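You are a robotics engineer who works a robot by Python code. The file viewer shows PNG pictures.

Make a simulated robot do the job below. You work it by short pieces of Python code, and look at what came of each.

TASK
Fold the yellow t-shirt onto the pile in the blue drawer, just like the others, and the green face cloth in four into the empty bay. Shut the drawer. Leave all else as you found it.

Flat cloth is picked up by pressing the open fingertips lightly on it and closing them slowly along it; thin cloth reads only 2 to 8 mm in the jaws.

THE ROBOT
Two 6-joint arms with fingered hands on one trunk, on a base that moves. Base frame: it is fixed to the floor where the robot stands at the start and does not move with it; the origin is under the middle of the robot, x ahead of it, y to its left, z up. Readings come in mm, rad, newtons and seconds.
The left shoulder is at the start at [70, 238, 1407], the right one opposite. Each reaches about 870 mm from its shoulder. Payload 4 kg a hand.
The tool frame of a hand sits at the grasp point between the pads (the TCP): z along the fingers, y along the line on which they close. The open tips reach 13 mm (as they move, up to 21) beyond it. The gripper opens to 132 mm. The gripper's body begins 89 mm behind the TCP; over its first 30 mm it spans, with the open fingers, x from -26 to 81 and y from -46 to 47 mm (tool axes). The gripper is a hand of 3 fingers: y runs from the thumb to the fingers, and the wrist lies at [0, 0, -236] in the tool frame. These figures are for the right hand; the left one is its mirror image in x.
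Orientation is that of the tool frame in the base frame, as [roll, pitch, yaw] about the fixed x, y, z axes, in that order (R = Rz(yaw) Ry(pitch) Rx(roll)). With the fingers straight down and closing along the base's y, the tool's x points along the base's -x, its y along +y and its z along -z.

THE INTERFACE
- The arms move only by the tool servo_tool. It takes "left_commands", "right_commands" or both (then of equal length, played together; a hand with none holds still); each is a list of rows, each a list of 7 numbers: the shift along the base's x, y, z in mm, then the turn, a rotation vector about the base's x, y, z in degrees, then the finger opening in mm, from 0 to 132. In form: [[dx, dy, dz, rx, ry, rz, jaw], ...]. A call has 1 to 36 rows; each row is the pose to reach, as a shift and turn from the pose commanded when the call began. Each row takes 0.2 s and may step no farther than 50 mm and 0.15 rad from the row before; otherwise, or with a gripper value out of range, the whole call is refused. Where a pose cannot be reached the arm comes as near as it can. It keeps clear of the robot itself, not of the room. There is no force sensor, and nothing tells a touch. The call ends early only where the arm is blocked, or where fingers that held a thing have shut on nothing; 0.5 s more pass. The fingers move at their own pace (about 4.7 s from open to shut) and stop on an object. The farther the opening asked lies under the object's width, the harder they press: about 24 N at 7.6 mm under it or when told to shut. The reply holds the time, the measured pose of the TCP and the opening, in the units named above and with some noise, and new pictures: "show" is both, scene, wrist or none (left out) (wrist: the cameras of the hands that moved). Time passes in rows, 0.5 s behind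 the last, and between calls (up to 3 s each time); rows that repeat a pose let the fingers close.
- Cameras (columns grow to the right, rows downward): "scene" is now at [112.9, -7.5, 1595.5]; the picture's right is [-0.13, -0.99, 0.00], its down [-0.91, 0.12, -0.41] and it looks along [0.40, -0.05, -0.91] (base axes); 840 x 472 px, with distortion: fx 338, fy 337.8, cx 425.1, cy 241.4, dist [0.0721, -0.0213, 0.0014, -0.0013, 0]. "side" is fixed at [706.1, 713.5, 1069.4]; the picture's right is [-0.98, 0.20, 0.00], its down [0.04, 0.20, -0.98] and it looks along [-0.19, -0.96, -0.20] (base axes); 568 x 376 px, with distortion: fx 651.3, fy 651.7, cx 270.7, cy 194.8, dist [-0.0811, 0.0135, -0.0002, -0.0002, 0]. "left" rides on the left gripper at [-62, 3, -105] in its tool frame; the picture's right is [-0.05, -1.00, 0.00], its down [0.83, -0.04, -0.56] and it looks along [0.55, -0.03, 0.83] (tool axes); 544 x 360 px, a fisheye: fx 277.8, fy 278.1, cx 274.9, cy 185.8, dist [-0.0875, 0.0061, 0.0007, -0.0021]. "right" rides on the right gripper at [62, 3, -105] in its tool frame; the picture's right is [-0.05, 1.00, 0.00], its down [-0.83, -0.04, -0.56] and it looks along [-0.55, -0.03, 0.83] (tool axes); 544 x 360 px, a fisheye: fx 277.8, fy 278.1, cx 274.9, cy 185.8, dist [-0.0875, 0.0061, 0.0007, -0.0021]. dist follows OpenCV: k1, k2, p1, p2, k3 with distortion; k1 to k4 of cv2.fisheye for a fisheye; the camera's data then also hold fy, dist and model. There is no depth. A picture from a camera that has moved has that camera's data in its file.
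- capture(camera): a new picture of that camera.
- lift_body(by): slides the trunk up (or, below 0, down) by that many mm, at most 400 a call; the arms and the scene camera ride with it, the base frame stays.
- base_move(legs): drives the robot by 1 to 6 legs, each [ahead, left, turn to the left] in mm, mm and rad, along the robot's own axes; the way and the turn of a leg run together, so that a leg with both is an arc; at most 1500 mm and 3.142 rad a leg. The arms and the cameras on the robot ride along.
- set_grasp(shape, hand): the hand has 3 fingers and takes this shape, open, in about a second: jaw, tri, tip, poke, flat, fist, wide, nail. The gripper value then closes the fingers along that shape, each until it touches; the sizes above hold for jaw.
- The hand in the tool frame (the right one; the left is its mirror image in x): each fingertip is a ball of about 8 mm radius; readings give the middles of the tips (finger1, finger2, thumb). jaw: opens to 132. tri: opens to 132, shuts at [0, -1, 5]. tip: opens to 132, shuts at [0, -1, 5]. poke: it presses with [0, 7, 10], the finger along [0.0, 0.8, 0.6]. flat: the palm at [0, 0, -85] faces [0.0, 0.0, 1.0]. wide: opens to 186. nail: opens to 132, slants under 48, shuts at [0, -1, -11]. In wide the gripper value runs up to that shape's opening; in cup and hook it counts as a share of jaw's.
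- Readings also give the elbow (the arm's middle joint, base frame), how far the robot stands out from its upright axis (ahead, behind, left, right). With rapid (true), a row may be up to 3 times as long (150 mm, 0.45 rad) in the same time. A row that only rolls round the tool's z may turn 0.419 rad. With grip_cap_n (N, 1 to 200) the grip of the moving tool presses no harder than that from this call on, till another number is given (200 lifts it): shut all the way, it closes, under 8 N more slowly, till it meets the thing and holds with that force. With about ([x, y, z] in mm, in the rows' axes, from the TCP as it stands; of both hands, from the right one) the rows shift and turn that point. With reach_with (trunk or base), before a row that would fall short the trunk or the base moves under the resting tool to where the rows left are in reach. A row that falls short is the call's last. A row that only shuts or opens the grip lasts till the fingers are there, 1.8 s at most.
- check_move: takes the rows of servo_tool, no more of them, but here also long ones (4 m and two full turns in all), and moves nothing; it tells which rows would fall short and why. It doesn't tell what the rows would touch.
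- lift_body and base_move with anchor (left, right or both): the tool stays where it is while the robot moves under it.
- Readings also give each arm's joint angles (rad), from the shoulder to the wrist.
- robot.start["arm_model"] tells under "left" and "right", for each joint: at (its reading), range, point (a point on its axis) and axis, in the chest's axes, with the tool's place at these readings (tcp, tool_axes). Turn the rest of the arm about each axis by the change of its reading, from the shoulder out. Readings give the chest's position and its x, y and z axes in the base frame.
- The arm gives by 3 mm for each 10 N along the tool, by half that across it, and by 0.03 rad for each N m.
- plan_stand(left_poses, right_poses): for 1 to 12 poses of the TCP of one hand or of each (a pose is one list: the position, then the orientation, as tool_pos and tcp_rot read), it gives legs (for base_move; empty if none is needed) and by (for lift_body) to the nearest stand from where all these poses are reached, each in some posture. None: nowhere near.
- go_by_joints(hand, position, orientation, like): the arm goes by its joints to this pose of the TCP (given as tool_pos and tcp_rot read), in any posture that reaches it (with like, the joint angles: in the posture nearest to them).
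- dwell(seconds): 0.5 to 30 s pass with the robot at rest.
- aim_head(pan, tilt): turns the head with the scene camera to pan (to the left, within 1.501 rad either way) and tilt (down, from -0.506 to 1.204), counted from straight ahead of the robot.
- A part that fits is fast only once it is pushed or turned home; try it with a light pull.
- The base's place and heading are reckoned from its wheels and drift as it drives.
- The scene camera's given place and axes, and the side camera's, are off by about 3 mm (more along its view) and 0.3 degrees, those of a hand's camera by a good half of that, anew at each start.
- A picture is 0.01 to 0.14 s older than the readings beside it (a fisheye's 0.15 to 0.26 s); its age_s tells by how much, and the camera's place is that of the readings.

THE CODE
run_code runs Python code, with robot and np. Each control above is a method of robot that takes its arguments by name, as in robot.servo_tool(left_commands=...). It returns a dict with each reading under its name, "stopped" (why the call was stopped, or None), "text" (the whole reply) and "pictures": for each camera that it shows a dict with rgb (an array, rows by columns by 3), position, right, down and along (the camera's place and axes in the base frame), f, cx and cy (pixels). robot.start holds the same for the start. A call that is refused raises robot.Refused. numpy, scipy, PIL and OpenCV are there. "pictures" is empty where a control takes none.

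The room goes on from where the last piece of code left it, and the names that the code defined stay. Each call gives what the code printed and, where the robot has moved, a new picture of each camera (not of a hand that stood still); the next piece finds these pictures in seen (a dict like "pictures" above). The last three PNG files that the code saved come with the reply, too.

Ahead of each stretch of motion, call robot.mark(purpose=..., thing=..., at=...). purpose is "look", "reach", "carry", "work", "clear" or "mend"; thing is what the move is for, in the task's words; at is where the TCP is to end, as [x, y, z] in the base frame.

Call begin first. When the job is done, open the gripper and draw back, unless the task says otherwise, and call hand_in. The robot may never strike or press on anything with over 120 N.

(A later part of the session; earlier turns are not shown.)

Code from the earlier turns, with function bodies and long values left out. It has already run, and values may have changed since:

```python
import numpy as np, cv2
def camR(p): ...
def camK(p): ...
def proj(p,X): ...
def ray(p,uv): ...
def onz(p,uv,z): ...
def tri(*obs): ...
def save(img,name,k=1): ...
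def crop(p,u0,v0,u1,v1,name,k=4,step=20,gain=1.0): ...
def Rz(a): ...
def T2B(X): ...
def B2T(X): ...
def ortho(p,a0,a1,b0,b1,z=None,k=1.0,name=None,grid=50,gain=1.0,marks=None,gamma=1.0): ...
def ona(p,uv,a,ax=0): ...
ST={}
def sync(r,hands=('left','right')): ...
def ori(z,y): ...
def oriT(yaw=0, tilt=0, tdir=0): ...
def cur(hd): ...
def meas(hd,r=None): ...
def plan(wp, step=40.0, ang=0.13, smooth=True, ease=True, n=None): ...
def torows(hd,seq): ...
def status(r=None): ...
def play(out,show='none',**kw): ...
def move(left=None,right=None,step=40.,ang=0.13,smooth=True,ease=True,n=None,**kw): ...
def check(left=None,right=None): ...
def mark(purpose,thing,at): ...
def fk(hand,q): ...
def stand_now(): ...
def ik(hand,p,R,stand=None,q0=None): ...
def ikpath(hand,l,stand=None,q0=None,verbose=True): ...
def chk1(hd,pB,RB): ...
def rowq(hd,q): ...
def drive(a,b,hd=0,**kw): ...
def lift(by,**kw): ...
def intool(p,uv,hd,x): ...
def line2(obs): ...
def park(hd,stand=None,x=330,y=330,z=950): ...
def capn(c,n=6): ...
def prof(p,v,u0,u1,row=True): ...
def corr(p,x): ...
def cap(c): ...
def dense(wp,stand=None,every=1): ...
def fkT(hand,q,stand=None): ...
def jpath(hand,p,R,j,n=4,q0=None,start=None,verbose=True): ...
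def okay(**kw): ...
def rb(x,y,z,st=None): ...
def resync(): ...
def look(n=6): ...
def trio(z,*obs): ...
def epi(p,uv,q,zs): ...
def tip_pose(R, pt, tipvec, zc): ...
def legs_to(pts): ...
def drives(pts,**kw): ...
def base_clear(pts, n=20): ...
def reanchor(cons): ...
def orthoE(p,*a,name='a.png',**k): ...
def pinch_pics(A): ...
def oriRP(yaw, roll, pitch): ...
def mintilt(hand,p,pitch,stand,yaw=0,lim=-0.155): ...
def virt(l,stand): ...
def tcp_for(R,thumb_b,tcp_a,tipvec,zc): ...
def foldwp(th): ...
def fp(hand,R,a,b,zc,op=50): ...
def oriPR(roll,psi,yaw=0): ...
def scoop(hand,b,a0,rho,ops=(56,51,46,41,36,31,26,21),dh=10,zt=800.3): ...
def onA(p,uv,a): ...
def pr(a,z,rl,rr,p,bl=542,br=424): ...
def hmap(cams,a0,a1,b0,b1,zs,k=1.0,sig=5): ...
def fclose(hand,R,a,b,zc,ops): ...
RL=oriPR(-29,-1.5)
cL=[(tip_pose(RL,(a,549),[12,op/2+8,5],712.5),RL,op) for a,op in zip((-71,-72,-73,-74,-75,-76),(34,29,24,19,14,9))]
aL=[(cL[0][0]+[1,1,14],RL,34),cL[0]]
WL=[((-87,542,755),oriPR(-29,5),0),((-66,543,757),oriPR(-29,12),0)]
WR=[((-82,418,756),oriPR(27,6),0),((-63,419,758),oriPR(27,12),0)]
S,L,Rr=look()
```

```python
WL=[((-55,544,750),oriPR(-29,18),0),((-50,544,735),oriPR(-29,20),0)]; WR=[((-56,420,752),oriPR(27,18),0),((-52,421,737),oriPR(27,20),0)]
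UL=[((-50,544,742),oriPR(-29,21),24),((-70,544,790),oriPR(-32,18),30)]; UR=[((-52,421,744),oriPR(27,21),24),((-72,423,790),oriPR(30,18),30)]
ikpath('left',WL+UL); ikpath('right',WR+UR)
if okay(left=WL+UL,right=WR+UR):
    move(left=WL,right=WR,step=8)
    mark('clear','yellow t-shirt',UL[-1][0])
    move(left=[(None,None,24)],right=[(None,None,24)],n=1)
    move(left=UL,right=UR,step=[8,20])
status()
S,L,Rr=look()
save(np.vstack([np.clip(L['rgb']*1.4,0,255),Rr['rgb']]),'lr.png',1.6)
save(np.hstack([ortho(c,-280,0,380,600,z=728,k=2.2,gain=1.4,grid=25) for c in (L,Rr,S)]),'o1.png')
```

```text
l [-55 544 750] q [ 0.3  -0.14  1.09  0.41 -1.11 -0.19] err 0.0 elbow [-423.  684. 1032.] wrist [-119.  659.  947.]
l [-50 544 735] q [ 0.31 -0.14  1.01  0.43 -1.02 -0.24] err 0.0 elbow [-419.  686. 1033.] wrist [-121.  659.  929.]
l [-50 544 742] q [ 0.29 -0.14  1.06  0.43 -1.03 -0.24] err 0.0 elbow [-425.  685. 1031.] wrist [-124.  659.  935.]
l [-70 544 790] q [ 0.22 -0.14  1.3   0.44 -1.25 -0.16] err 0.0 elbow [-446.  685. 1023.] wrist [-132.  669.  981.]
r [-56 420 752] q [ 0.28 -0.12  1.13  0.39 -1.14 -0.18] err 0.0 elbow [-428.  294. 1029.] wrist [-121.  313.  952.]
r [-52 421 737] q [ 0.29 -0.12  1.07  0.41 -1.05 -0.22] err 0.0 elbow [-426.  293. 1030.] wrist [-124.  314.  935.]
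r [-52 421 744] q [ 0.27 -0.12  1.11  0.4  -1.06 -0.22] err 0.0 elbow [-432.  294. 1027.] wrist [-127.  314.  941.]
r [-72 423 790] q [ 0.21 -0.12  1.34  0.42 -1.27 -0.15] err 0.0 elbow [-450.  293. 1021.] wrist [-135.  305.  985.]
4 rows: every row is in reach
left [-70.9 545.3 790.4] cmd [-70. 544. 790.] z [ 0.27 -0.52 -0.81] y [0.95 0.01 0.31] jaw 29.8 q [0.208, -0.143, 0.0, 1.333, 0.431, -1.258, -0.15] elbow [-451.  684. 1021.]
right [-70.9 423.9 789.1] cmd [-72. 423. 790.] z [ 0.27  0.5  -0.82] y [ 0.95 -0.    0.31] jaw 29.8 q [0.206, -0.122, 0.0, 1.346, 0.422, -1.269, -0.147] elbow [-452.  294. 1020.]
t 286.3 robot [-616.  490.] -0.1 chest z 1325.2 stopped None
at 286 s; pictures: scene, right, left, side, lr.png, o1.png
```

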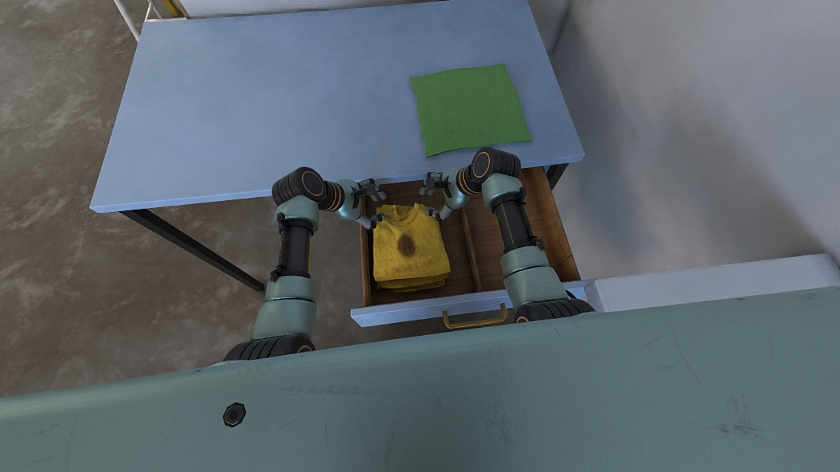

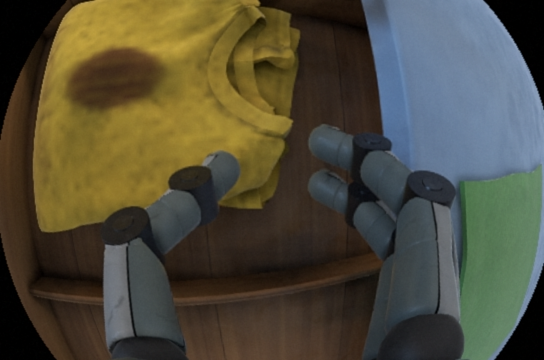

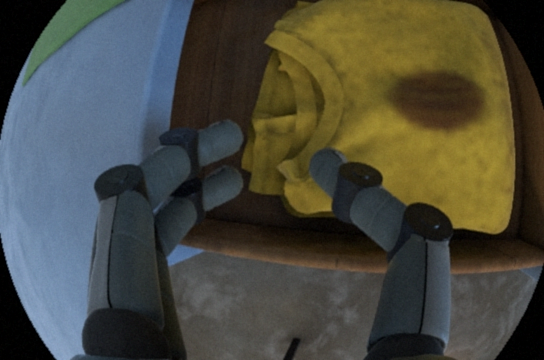

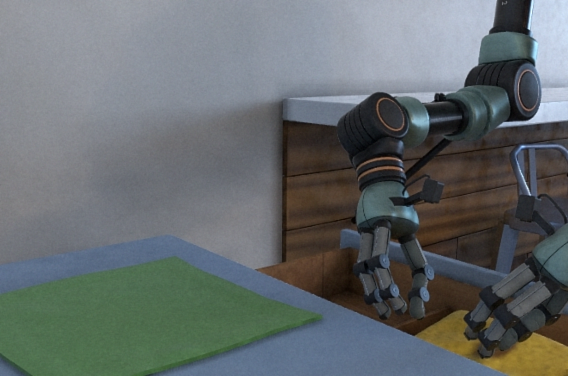

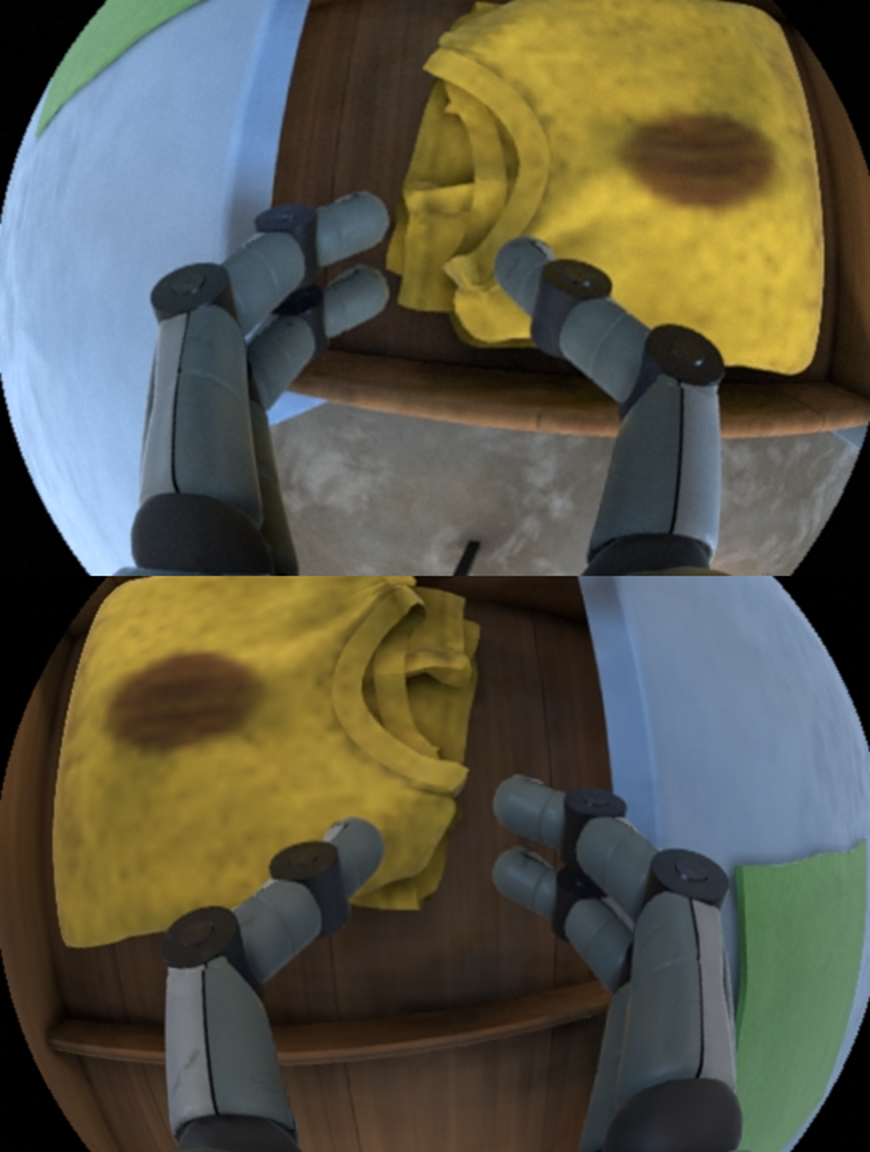

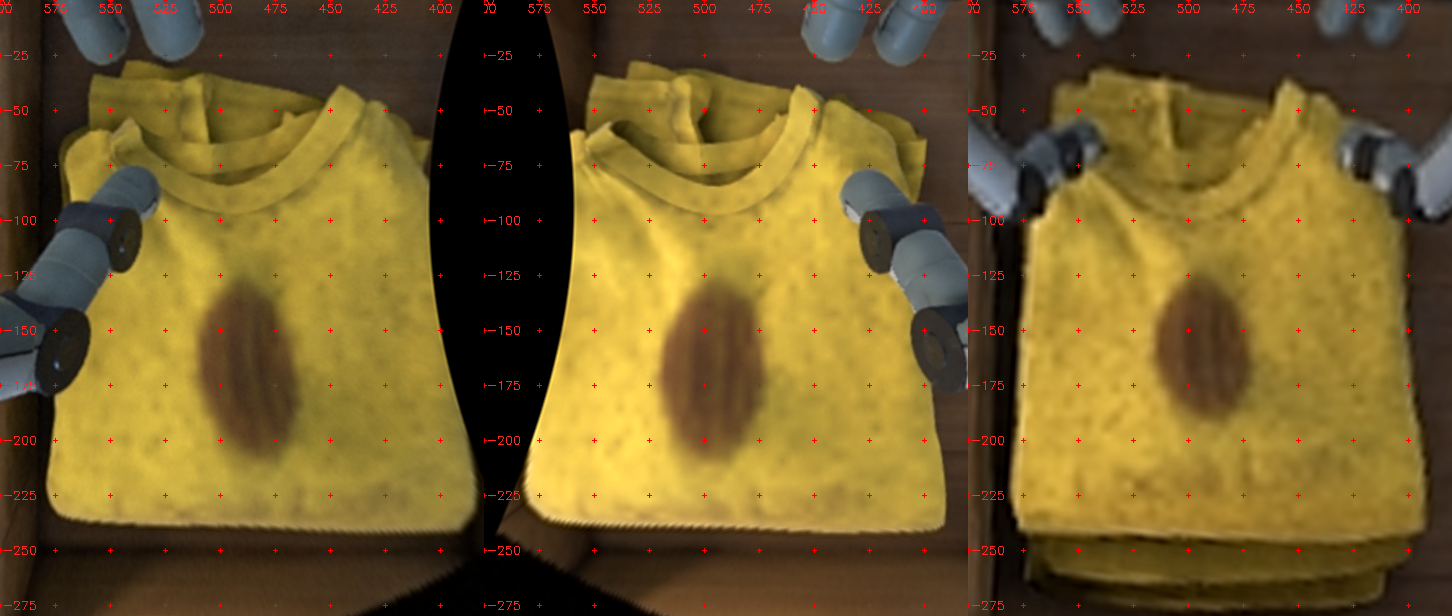

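```python
RL=oriPR(-29,22)
def tp(R,a,b,zc,op=30): return (tip_pose(R,(a,b),[0,-op/2-8,4],zc),R,op)
WL=[tp(RL,-104,544,742),tp(RL,-102,544,722),tp(RL,-80,542,721),tp(RL,-80,542,745),((-78,546,800),oriPR(-33,18),30)]
ikpath('left',WL)
if okay(left=WL):
    mark('work','yellow t-shirt',WL[2][0])
    move(left=WL,step=[16,10,7,12,20],smooth=False)
status()
S,L,Rr=look()
save(np.hstack([ortho(c,-280,0,380,600,z=728,k=2.2,gain=1.4,grid=25) for c in (L,Rr,S)]),'o1.png')
```

```text
l [-84. 546. 762.] q [ 0.14 -0.16  1.32  0.39 -1.12 -0.22] err 0.0 elbow [-471.  678. 1017.] wrist [-161.  661.  954.]
l [-82. 546. 742.] q [ 0.16 -0.15  1.23  0.41 -1.06 -0.25] err 0.0 elbow [-464.  681. 1018.] wrist [-159.  661.  934.]
l [-60. 544. 741.] q [ 0.24 -0.15  1.12  0.42 -1.03 -0.25] err 0.0 elbow [-439.  683. 1025.] wrist [-137.  659.  933.]
l [-60. 544. 765.] q [ 0.22 -0.16  1.23  0.4  -1.11 -0.21] err 0.0 elbow [-446.  680. 1023.] wrist [-137.  659.  957.]
l [-78 546 800] q [ 0.19 -0.13  1.37  0.46 -1.29 -0.15] err 0.0 elbow [-454.  687. 1020.] wrist [-139.  675.  989.]
5 rows: every row is in reach
left [-79.5 546.7 801.2] cmd [-78. 546. 800.] z [ 0.27 -0.54 -0.8 ] y [0.95 0.01 0.31] jaw 29.8 q [0.176, -0.134, 0.0, 1.401, 0.459, -1.292, -0.148] elbow [-460.  686. 1018.]
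right [-70.9 424.1 789.3] cmd [-72. 423. 790.] z [ 0.27  0.5  -0.82] y [ 0.95 -0.    0.31] jaw 29.8 q [0.206, -0.122, 0.0, 1.346, 0.422, -1.269, -0.147] elbow [-451.  294. 1020.]
t 289.3 robot [-616.  490.] -0.1 chest z 1325.2 stopped None
at 289 s; pictures: scene, left, side, o1.png
```

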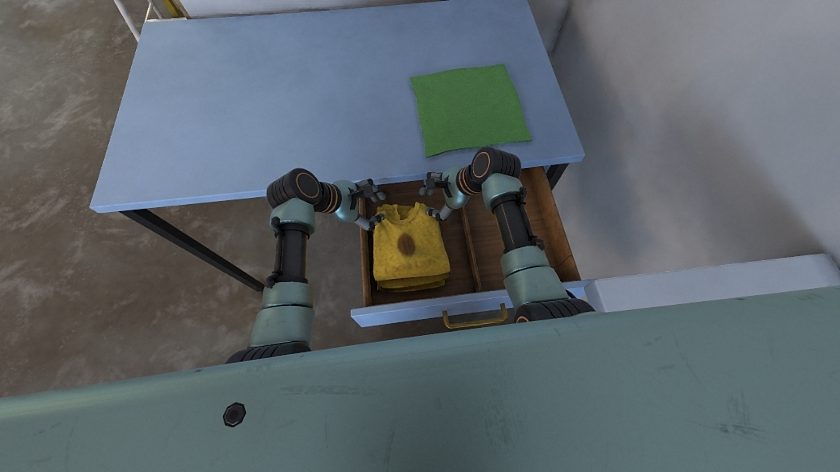

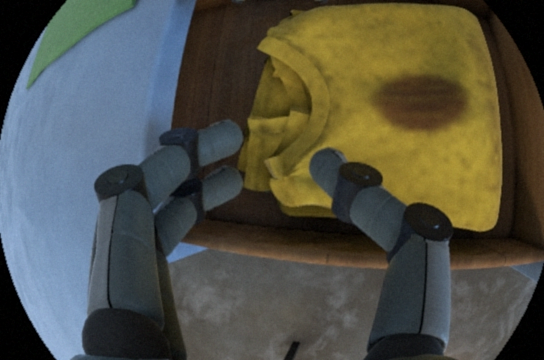

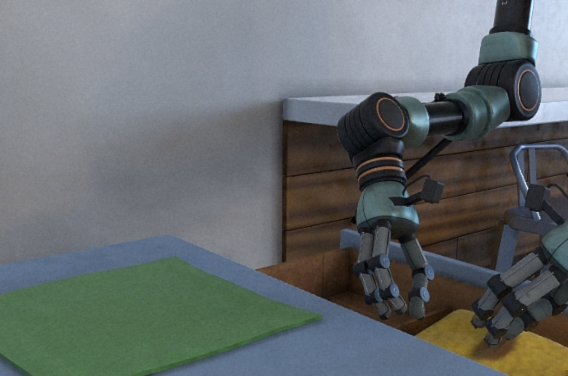

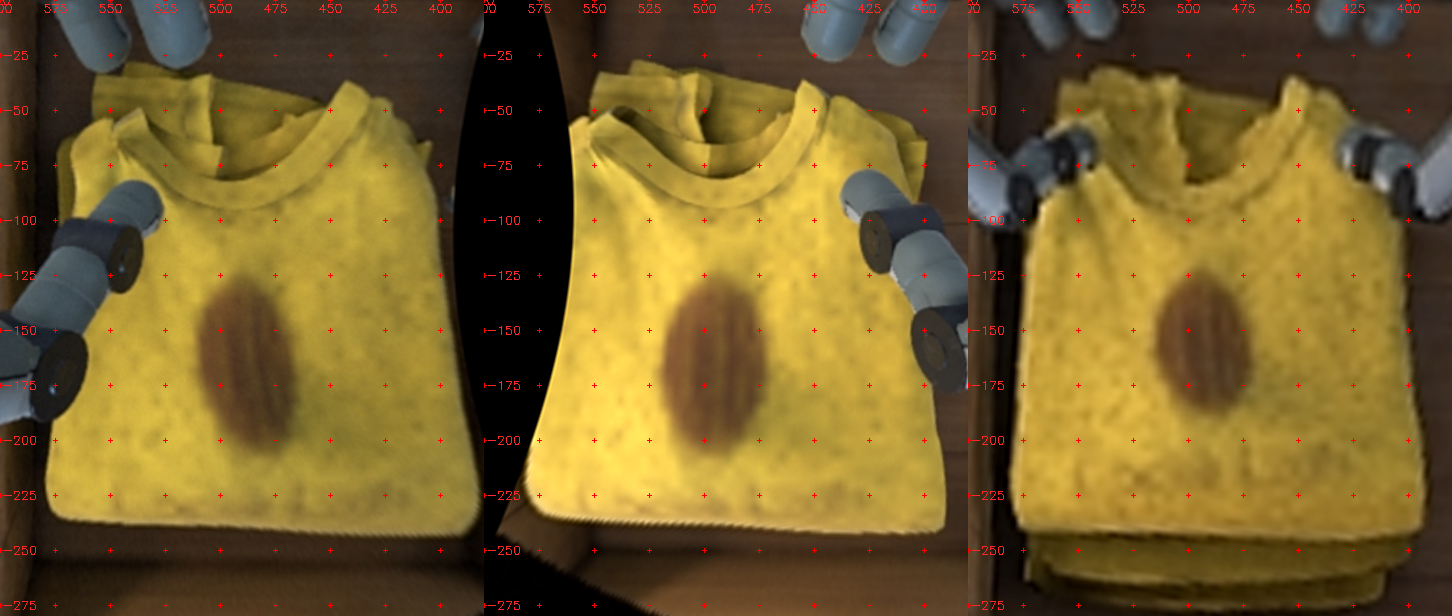

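```python
Z,Q=hmap((L,Rr),-270,-20,390,590,np.arange(690,775,1.5))
ok=Q>0.8; print('shirt top',np.percentile(Z[ok],[5,50,90,98]))
print('counter',B2T(onz(S,[(595,280),(828,253),(604,308),(839,270)],990)).round())
ortho(S,-20,400,60,480,z=807,k=2.2,name='o1.png',gain=1.2,grid=25)
save(S['rgb'],'s.png',2)
SD=cap('side'); crop(SD,0,230,340,376,'sd.png',k=4,step=0,gain=1.3)
```

```text
shirt top [708. 732. 744. 747.]
counter [[-372.  200.  990.]
 [-373. -171.  990.]
 [-417.  201.  990.]
 [-402. -170.  990.]]
at 289 s; pictures: o1.png, s.png, sd.png
```

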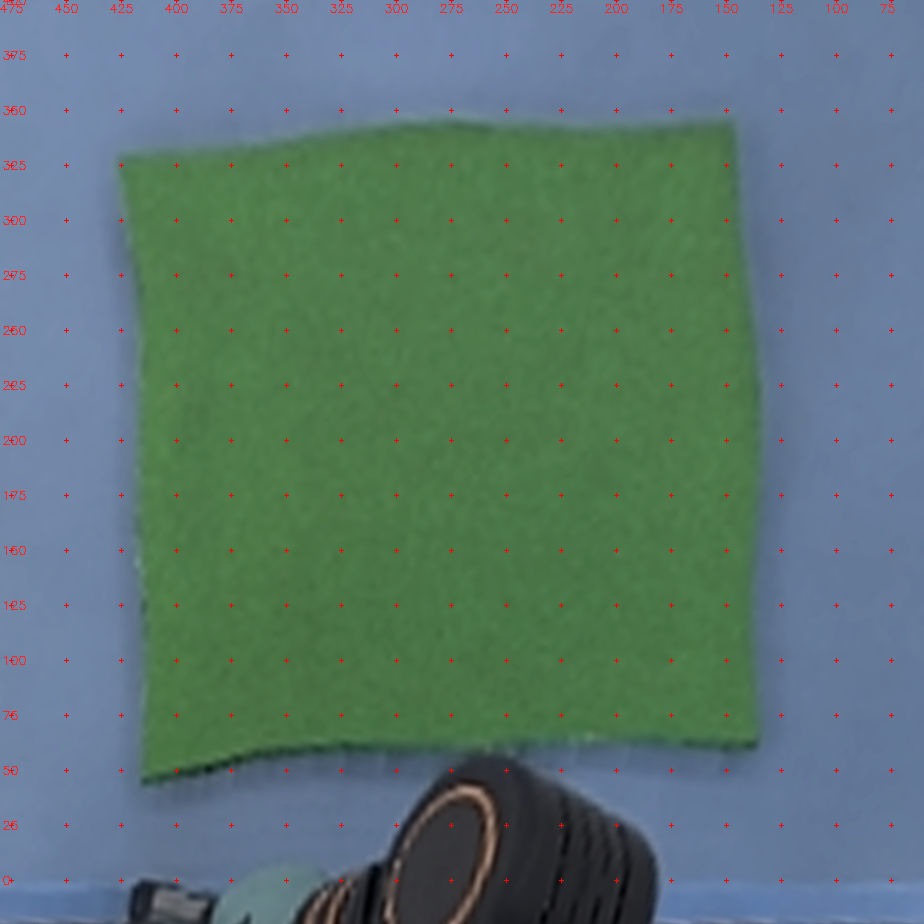

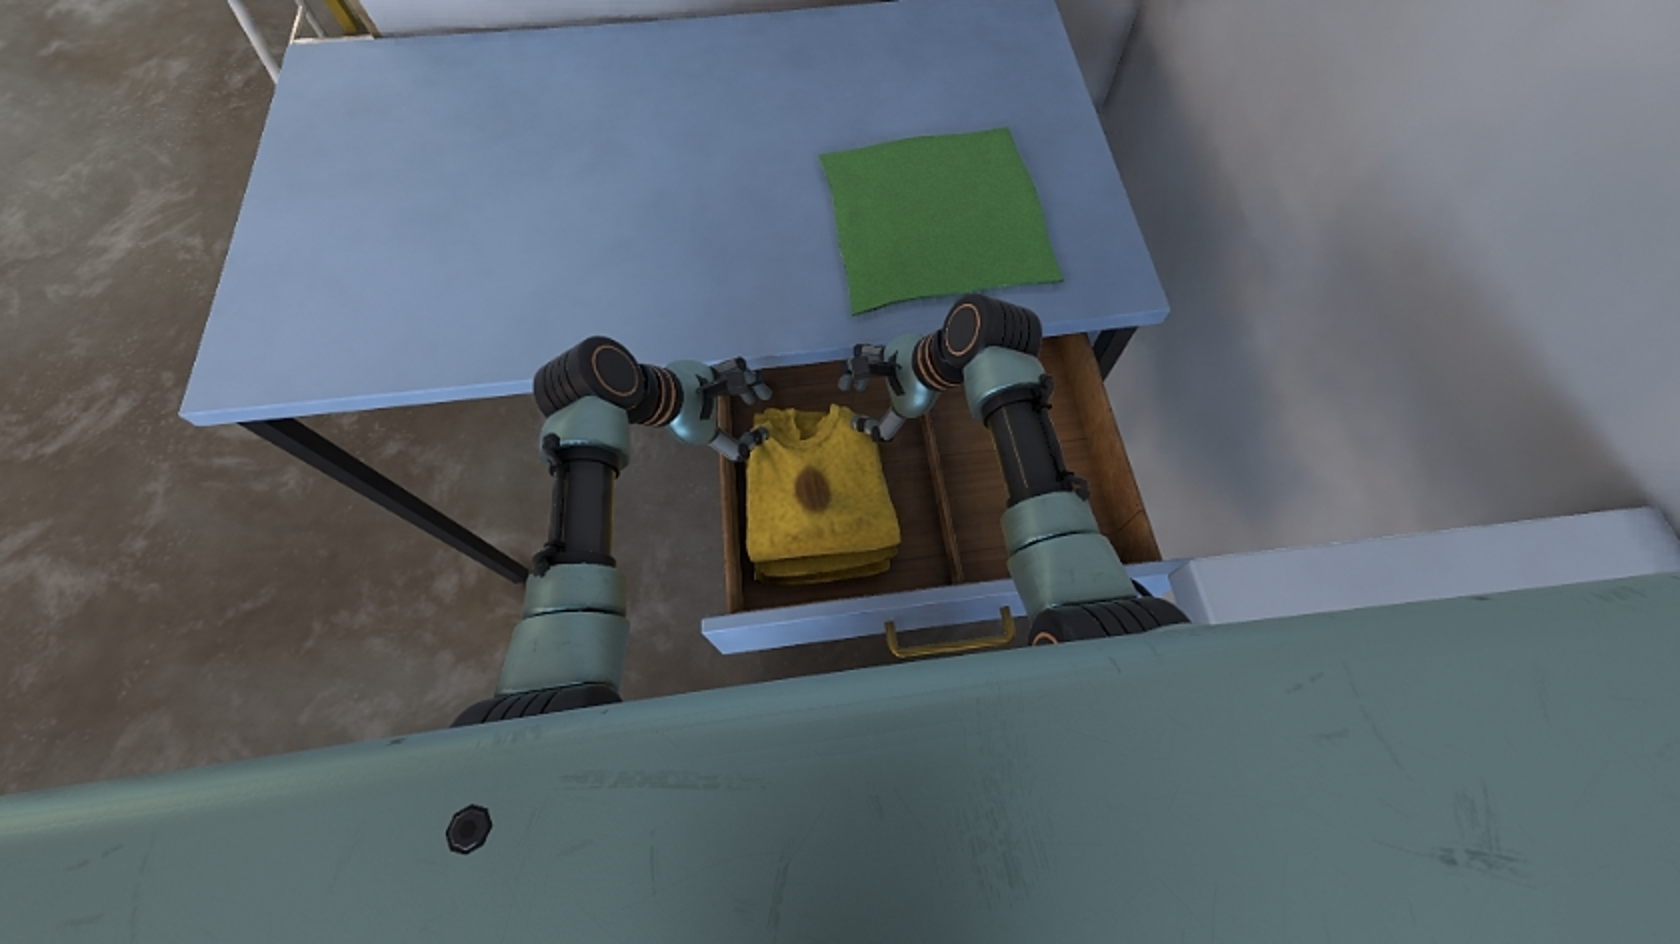

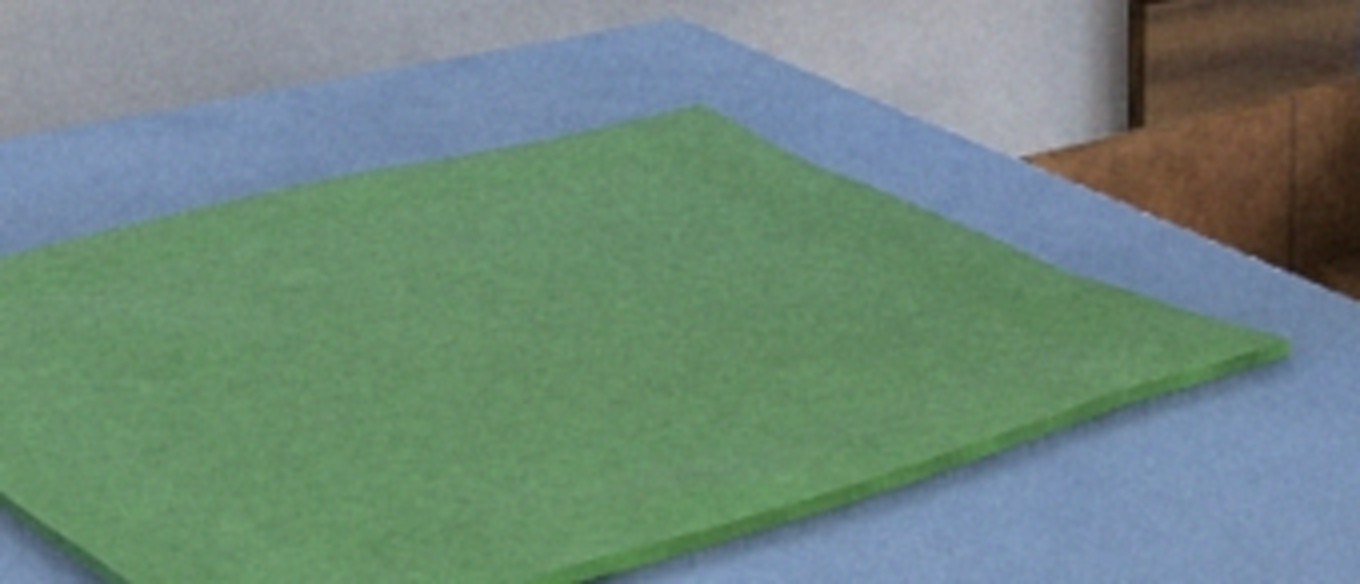

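```python
mark('reach','green face cloth',(62,398,815))
lift(88); resync()
r=drive(-395,385,-8); resync()
S,L,Rr=look()
ortho(S,-100,700,-60,900,z=803,k=1.1,name='o1.png',gain=1.2)
```

```text
left [-78.4 547.4 888.4] cmd [-78.4 547.4 888.4] z [ 0.26 -0.54 -0.8 ] y [0.95 0.   0.31] jaw 29.8 q [0.178, -0.133, 0.0, 1.396, 0.461, -1.292, -0.15] elbow [-459.  687. 1106.]
right [-70.2 424.1 876.7] cmd [-70.2 424.1 876.7] z [ 0.27  0.5  -0.82] y [ 0.95 -0.    0.31] jaw 29.8 q [0.208, -0.122, 0.0, 1.344, 0.422, -1.267, -0.147] elbow [-451.  294. 1108.]
t 290.9 robot [-616.  490.] -0.1 chest z 1413.1 stopped None
resync left [0.7 0.3 0.1] 0.05
resync right [-0.1 -0.1 -0.2] 0.07
left [154.3 362.4 888.7] cmd [154.3 362.4 888.7] z [ 0.19 -0.58 -0.8 ] y [ 0.94 -0.13  0.31] jaw 29.8 q [0.176, -0.134, 0.0, 1.4, 0.461, -1.292, -0.15] elbow [-203.  556. 1106.]
right [144.5 239.  877.3] cmd [144.5 239.  877.3] z [ 0.34  0.46 -0.82] y [ 0.94 -0.14  0.31] jaw 29.8 q [0.204, -0.122, 0.0, 1.349, 0.422, -1.271, -0.147] elbow [-251.  166. 1108.]
t 293.4 robot [-384.  387.] -8.3 chest z 1413.2 stopped None
resync left [0.8 0.2 0.1] 0.1
resync right [-0.3 -0.4  0.1] 0.14
at 293 s; pictures: scene, right, left, side, o1.png
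```

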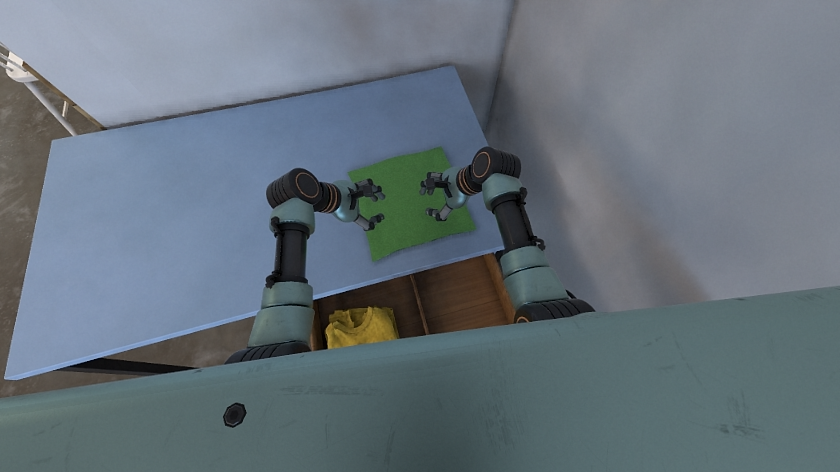

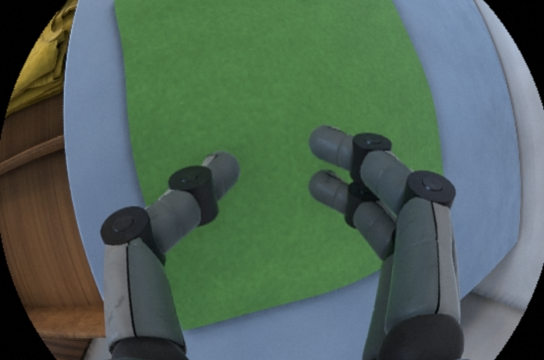

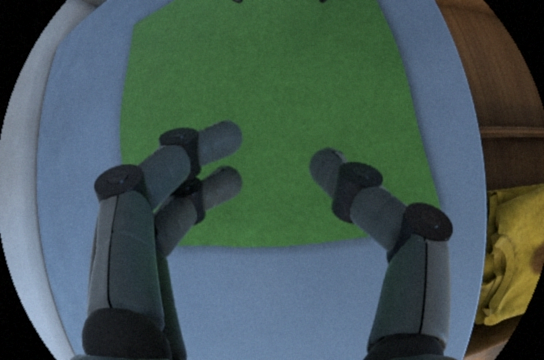

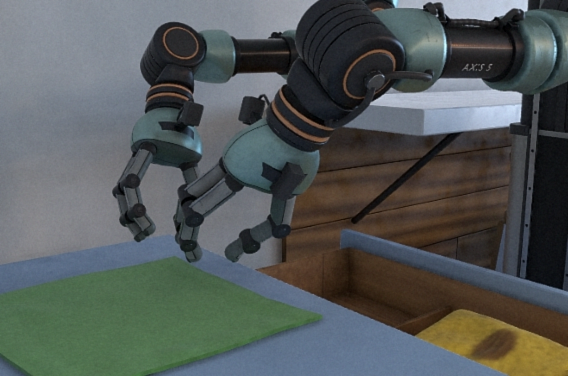

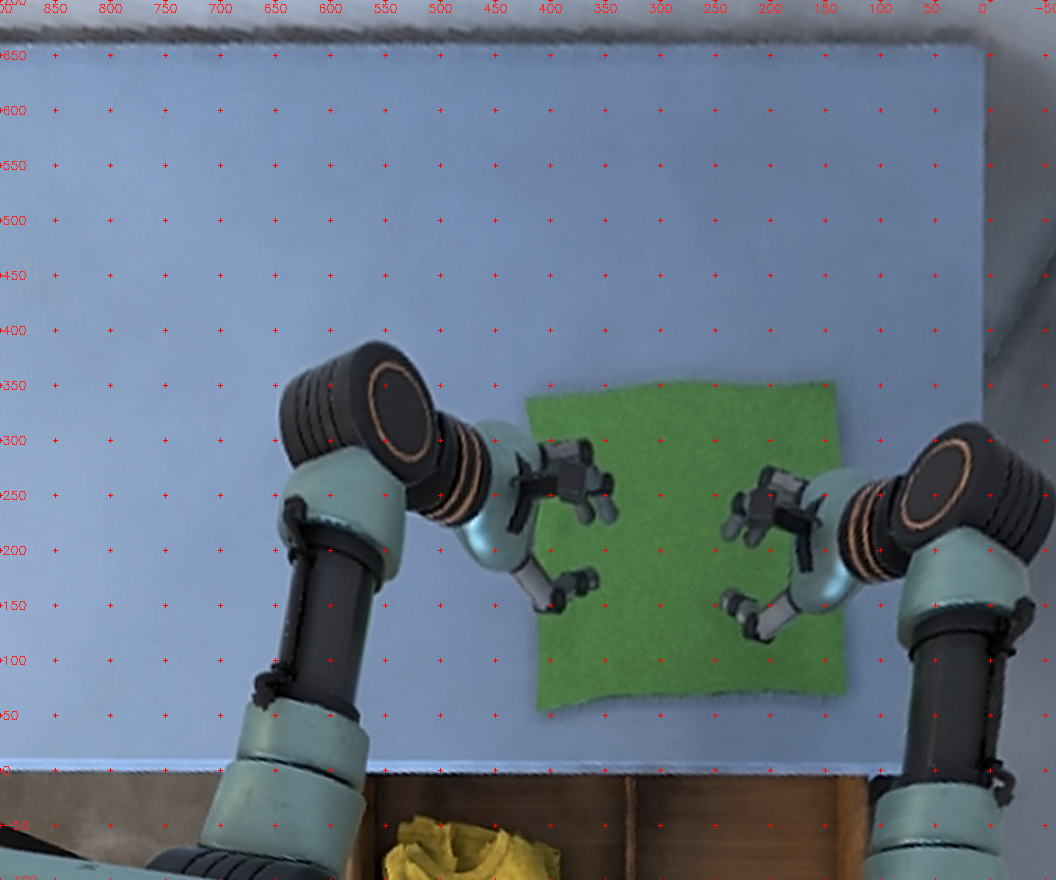

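```python
def scoop(hand,b,a0,rho,ops,dh=3,zt=800.3,cap_=18,yaw=0):
    s=-1 if hand=='left' else 1; out=[]; u=Rz(np.radians(yaw))[:2,0]
    for op in ops:
        d=op/2+8; psi=min(cap_,np.degrees(np.arcsin((dh+12*np.sin(np.radians(abs(rho)))*0.97+0.8)/(2*d))))
        R=oriPR(s*rho,psi,yaw); pt=np.array([a0,b])+u*(ops[0]-op)/2*0.97
        out.append((tip_pose(R,pt,[0,-d-0.5,4],zt),R,op))
    return out
ops=(34,29,24,19,14,9)
gL=scoop('left',386,51,30,ops); gR=scoop('right',157,60,10,ops)
aL=[(gL[0][0]+[2,1,32],gL[0][1],34)]; aR=[(gR[0][0]+[2,0,32],gR[0][1],34)]
ikpath('left',aL+gL[:1]+gL[-1:]); ikpath('right',aR+gR[:1]+gR[-1:])
if okay(left=aL+gL,right=aR+gR):
    move(left=aL,right=aR,step=28)
status()
S,L,Rr=look()
save(np.hstack([ortho(L,10,140,330,460,z=805,k=4.5,gain=1.4,grid=25),ortho(Rr,10,140,90,220,z=805,k=4.5,gain=1.2,grid=25)]),'o1.png')
```

```text
l [ 77. 389. 849.] q [-0.04 -0.16  1.56  0.35 -1.28  0.01] err 0.0 elbow [-271.  558. 1096.] wrist [  38.  507. 1050.]
l [ 75. 388. 817.] q [-0.03 -0.15  1.44  0.38 -1.19 -0.03] err 0.0 elbow [-266.  561. 1096.] wrist [  36.  506. 1018.]
l [ 74. 388. 816.] q [-0.1  -0.16  1.49  0.38 -1.06 -0.12] err 0.0 elbow [-289.  559. 1096.] wrist [  11.  506. 1010.]
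r [ 87. 156. 847.] q [ 0.2  -0.09  1.37  0.11 -1.48 -0.15] err 0.0 elbow [-254.  153. 1107.] wrist [  60.  115. 1078.]
r [ 85. 156. 815.] q [ 0.21 -0.08  1.26  0.11 -1.38 -0.16] err 0.0 elbow [-251.  151. 1107.] wrist [  58.  115. 1046.]
r [ 84. 156. 815.] q [ 0.11 -0.07  1.36  0.14 -1.28 -0.19] err 0.0 elbow [-279.  153. 1100.] wrist [  30.  115. 1042.]
7 rows: every row is in reach
left [ 75.8 389.1 849.1] cmd [ 77.4 389.  848.6] z [ 0.17 -0.5  -0.85] y [ 0.98 -0.    0.19] jaw 33.4 q [-0.051, -0.161, 0.0, 1.573, 0.353, -1.286, 0.003] elbow [-274.  558. 1096.]
right [ 86.1 156.6 846.9] cmd [ 86.9 156.3 847.2] z [ 0.12  0.17 -0.98] y [0.99 0.   0.12] jaw 33.3 q [0.192, -0.087, 0.0, 1.388, 0.101, -1.485, -0.148] elbow [-257.  155. 1106.]
t 294.8 robot [-385.  387.] -8.3 chest z 1413.2 stopped None
at 295 s; pictures: scene, right, left, side, o1.png
```

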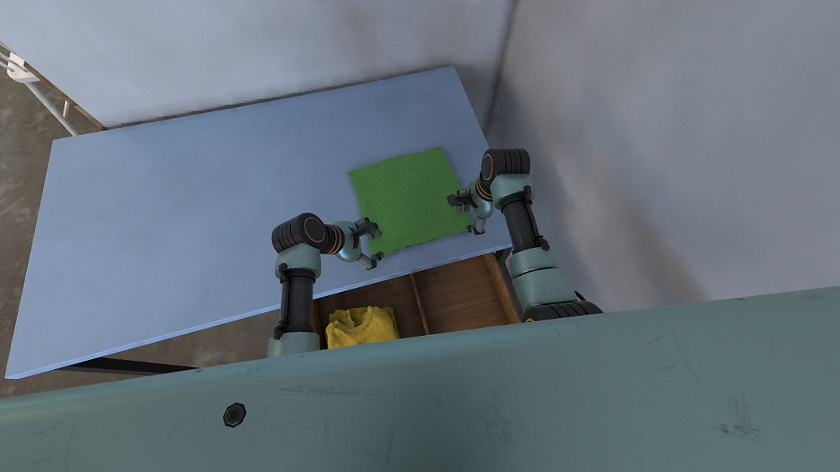

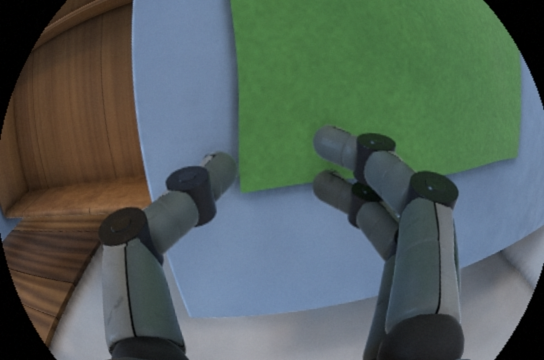

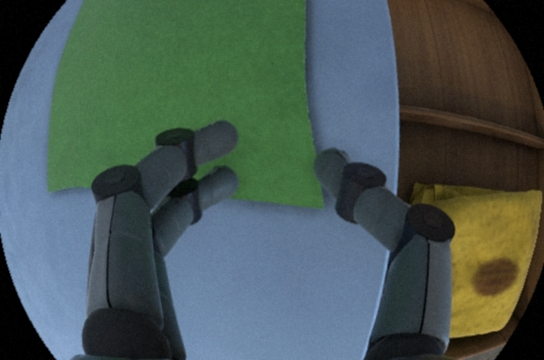

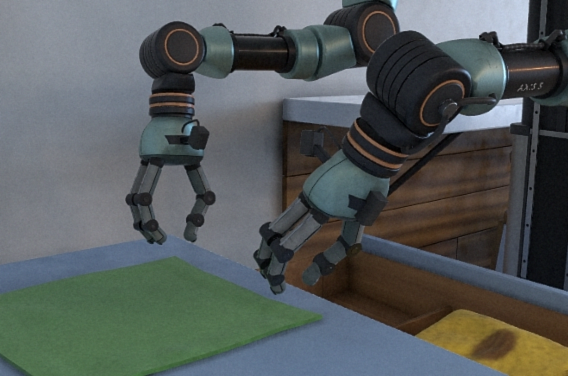

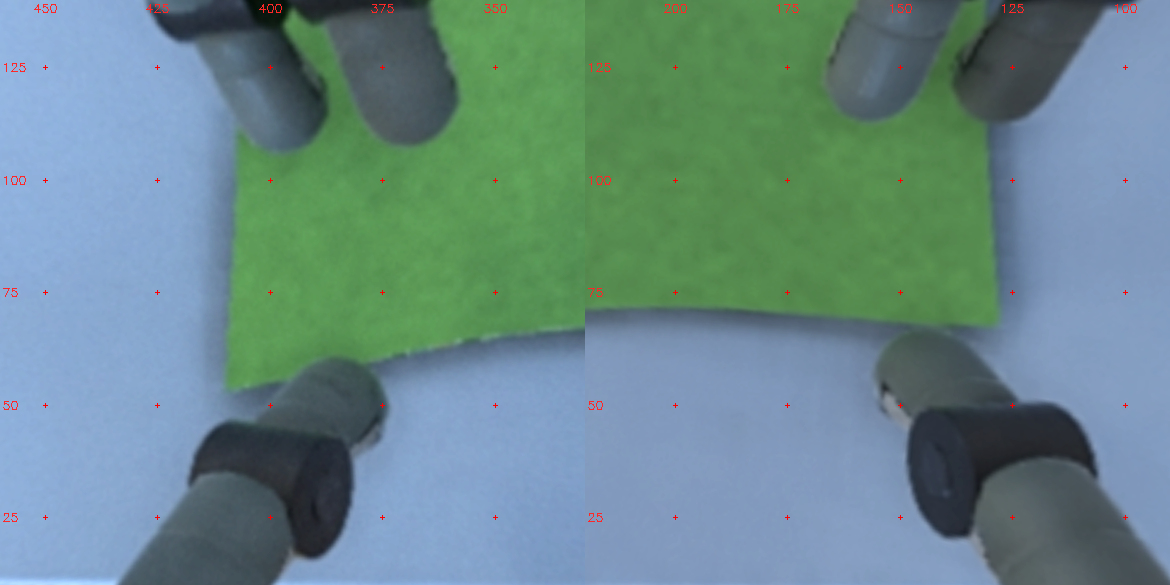

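```python
gL=scoop('left',386,50,30,ops); gR=scoop('right',155,61,10,ops)
move(left=gL[:1],right=gR[:1],step=11)
status()
play({'left':gL[1:]+[(gL[-1][0]+[0,0,1],gL[-1][1],0)]*4,'right':gR[1:]+[(gR[-1][0]+[0,0,1],gR[-1][1],0)]*4})
status(); print(ST['r']['left_fingertips'],ST['r']['right_fingertips'])
S,L,Rr=look()
save(np.vstack([np.clip(L['rgb']*1.4,0,255),Rr['rgb']]),'lr.png',1.6)
```

```text
left [ 72.6 387.9 819.2] cmd [ 74.4 388.  816.6] z [ 0.17 -0.5  -0.85] y [ 0.98 -0.    0.19] jaw 33.4 q [-0.035, -0.148, 0.0, 1.457, 0.379, -1.196, -0.033] elbow [-270.  561. 1096.]
right [ 85.1 154.8 818.1] cmd [ 85.9 154.3 815.2] z [ 0.11  0.17 -0.98] y [0.99 0.   0.12] jaw 33.8 q [0.209, -0.075, 0.0, 1.271, 0.117, -1.391, -0.161] elbow [-252.  150. 1107.]
t 296.0 robot [-385.  387.] -8.3 chest z 1413.4 stopped None
left [ 72.7 387.9 818.4] cmd [ 73.4 388.  816.6] z [ 0.28 -0.5  -0.82] y [0.95 0.   0.32] jaw 5.0 q [-0.113, -0.166, 0.0, 1.511, 0.379, -1.065, -0.119] elbow [-295.  559. 1096.]
right [ 84.2 154.6 816.7] cmd [ 84.9 154.3 816.2] z [ 0.23  0.17 -0.96] y [0.97 0.   0.23] jaw 0.0 q [0.117, -0.072, 0.0, 1.372, 0.138, -1.285, -0.192] elbow [-281.  153. 1100.]
t 298.9 robot [-385.  387.] -8.3 chest z 1413.2 stopped None
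[[-11.5, 0.8, 0.3], [12.9, 9.8, 3.8], [0.0, -4.0, 1.2]] [[11.1, 2.6, 2.6], [-12.4, 3.1, 2.8], [0.2, -1.7, 0.8]]
at 299 s; pictures: scene, right, left, side, lr.png
```

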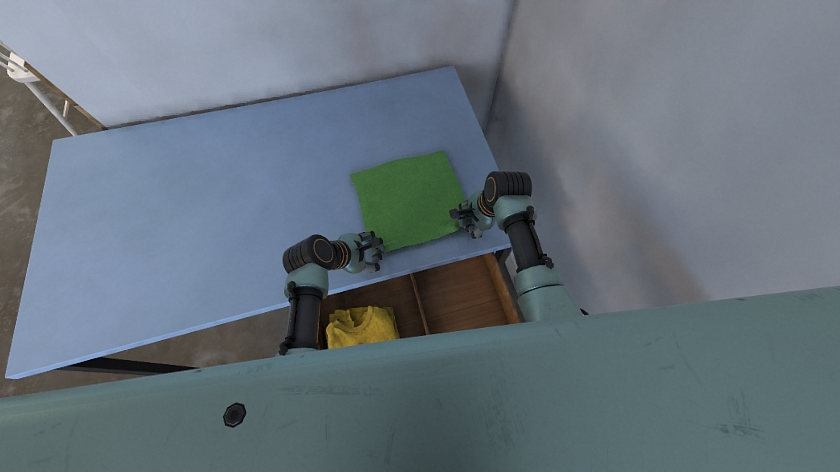

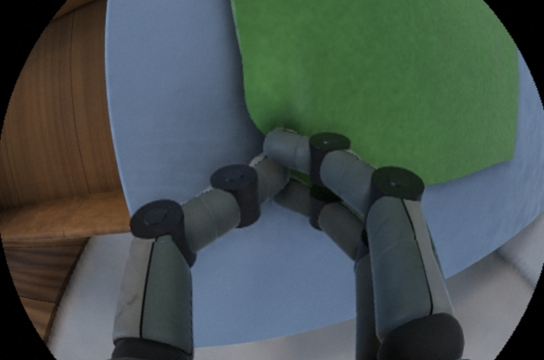

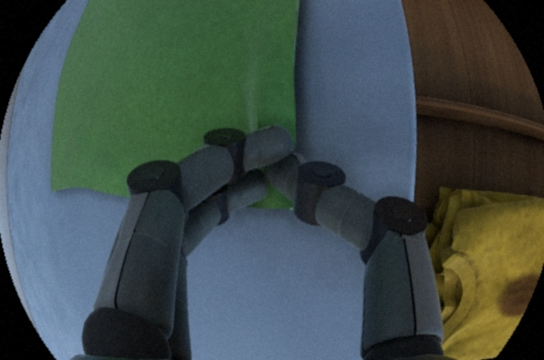

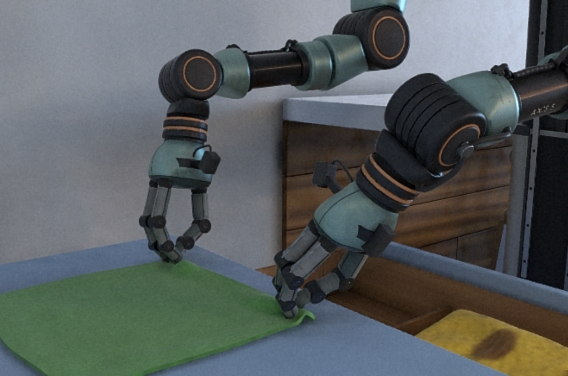

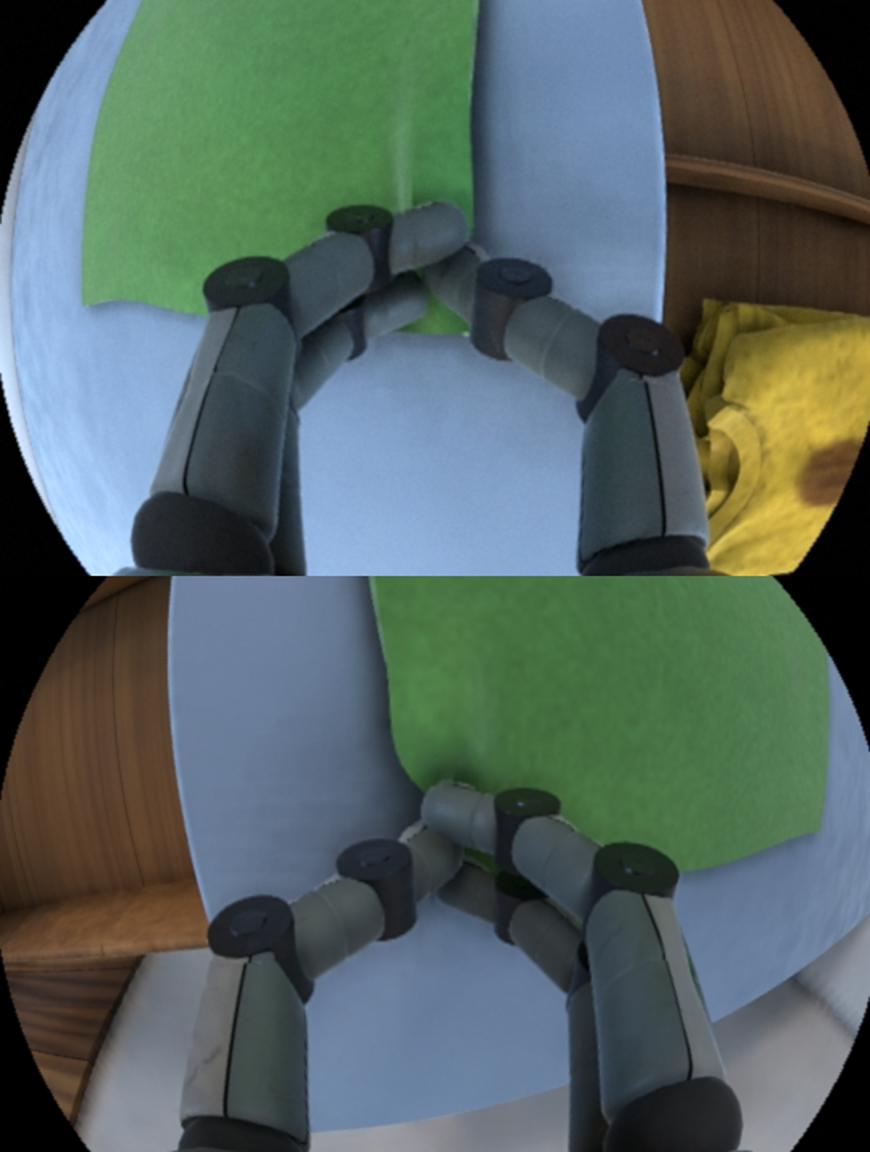

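```python
WL=[((68,388,843),oriPR(-32,17),0)]; WR=[((79,154,842),oriPR(10,15),0)]
mark('work','green face cloth',(160,388,828))
move(left=WL,right=WR,step=9)
status(); print(ST['r']['left_fingertips'],ST['r']['right_fingertips'])
S,L,Rr=look()
save(np.vstack([np.clip(L['rgb']*1.4,0,255),Rr['rgb']]),'lr.png',1.6)
SD=capn('side',3); crop(SD,100,190,380,376,'sd.png',k=4,step=0,gain=1.4)
```

```text
STOPPED stopped in row 4 (right hand): the held thing left the tool; the commanded pose is now the measured one
time: 300.4
left_tool_pos: [518.0, 74.0, 843.3]
left_tcp_rot: [2.794, 0.532, 1.824]
left_gripper_width: 3.9
left_shape: jaw
left_fingertips: [[-11.5, 0.8, 0.3], [11.5, 9.9, 4.7], [0.0, -4.0, 1.2]]
left_joint angles: [-0.136, -0.161, 0.0, 1.609, 0.405, -1.159, -0.091]
left_elbow: [111.0, 78.0, 1096.0]
right_tool_pos: [626.4, -134.5, 841.6]
right_tcp_rot: [2.876, -0.166, 2.047]
right_gripper_width: 0.0
right_shape: jaw
right_fingertips: [[12.4, 2.2, 3.7], [-12.0, 1.7, 3.3], [-0.1, 0.2, 0.8]]
right_joint angles: [0.066, -0.073, 0.0, 1.508, 0.14, -1.342, -0.19]
right_elbow: [285.0, -289.0, 1097.0]
left joints allow a turn about the tool's z of: [2.793, -2.967]
right joints allow a turn about the tool's z of: [3.142, -2.793]
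trunk travel left (down, up): [-859.0, 81.0]
robot x, y, heading: [108.5, -115.9, 0.285]
stands out: [530.0, 260.0, 300.0, 300.0]
chest position: [111.0, -116.6, 1413.2]
chest axes: [[0.9598, 0.2808, -0.0017], [-0.2808, 0.9598, 0.0001], [0.0016, 0.0003, 1.0]]
head pan, tilt: [-0.127, 1.148]
stopped in row 4 (right hand): the held thing left the tool; the commanded pose is now the measured one
Traceback (most recent call last):
  File "code139", line 3, in <module>
    move(left=WL,right=WR,step=9)
    ~~~~^^^^^^^^^^^^^^^^^^^^^^^^^
RuntimeError: stopped
at 300 s; pictures: scene, right, left, side
```

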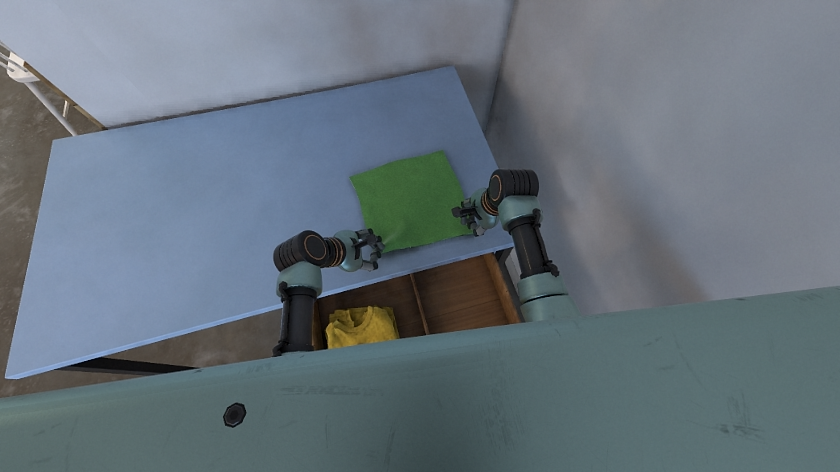

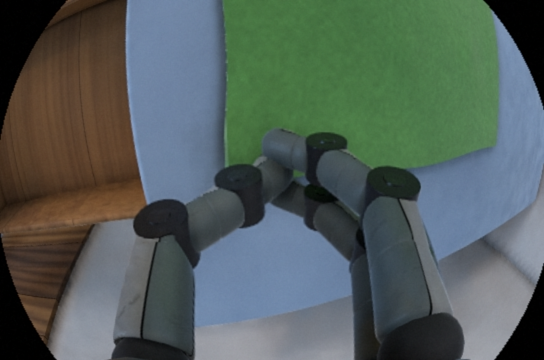

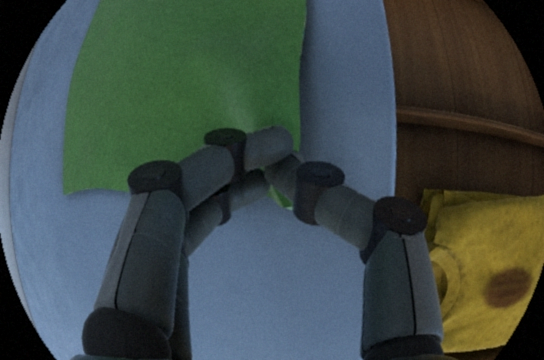

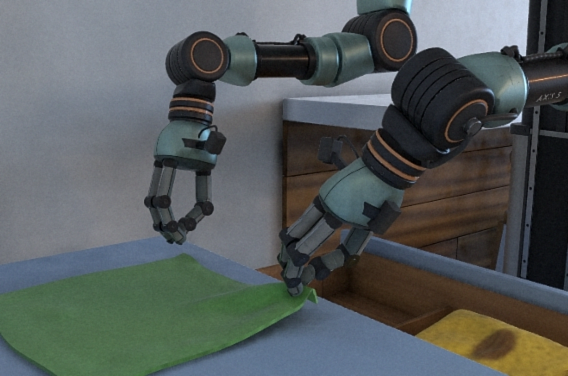

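```python
mark('mend','green face cloth',(88,152,817))
RR_=oriPR(3,1)
w=[((84,150,842),RR_,38)]
ikpath('right',w)
move(right=w,n=2)
status()
S,L,Rr=look()
save(np.hstack([ortho(S,10,400,80,460,z=806,k=1.6,gain=1.2,grid=50),ortho(Rr,10,166,80,236,z=806,k=4,gain=1.2,grid=25)]),'o1.png')
```

```text
r [ 84 150 842] q [ 0.26 -0.14  1.28 -0.08 -1.54 -0.11] err 0.0 elbow [-233.  167. 1115.] wrist [  80.  138. 1078.]
left [ 67.3 388.6 843.1] cmd [ 66.9 388.4 843.3] z [ 0.25 -0.53 -0.81] y [0.96 0.   0.29] jaw 3.9 q [-0.136, -0.161, 0.0, 1.611, 0.403, -1.159, -0.091] elbow [-301.  562. 1096.]
right [ 84.7 150.4 842. ] cmd [ 84. 150. 842.] z [ 0.02  0.05 -1.  ] y [ 1.   -0.    0.02] jaw 38.7 q [0.255, -0.14, 0.0, 1.299, -0.08, -1.541, -0.108] elbow [-235.  168. 1114.]
t 301.3 robot [-385.  387.] -8.3 chest z 1413.2 stopped None
at 302 s; pictures: scene, right, side, o1.png
```

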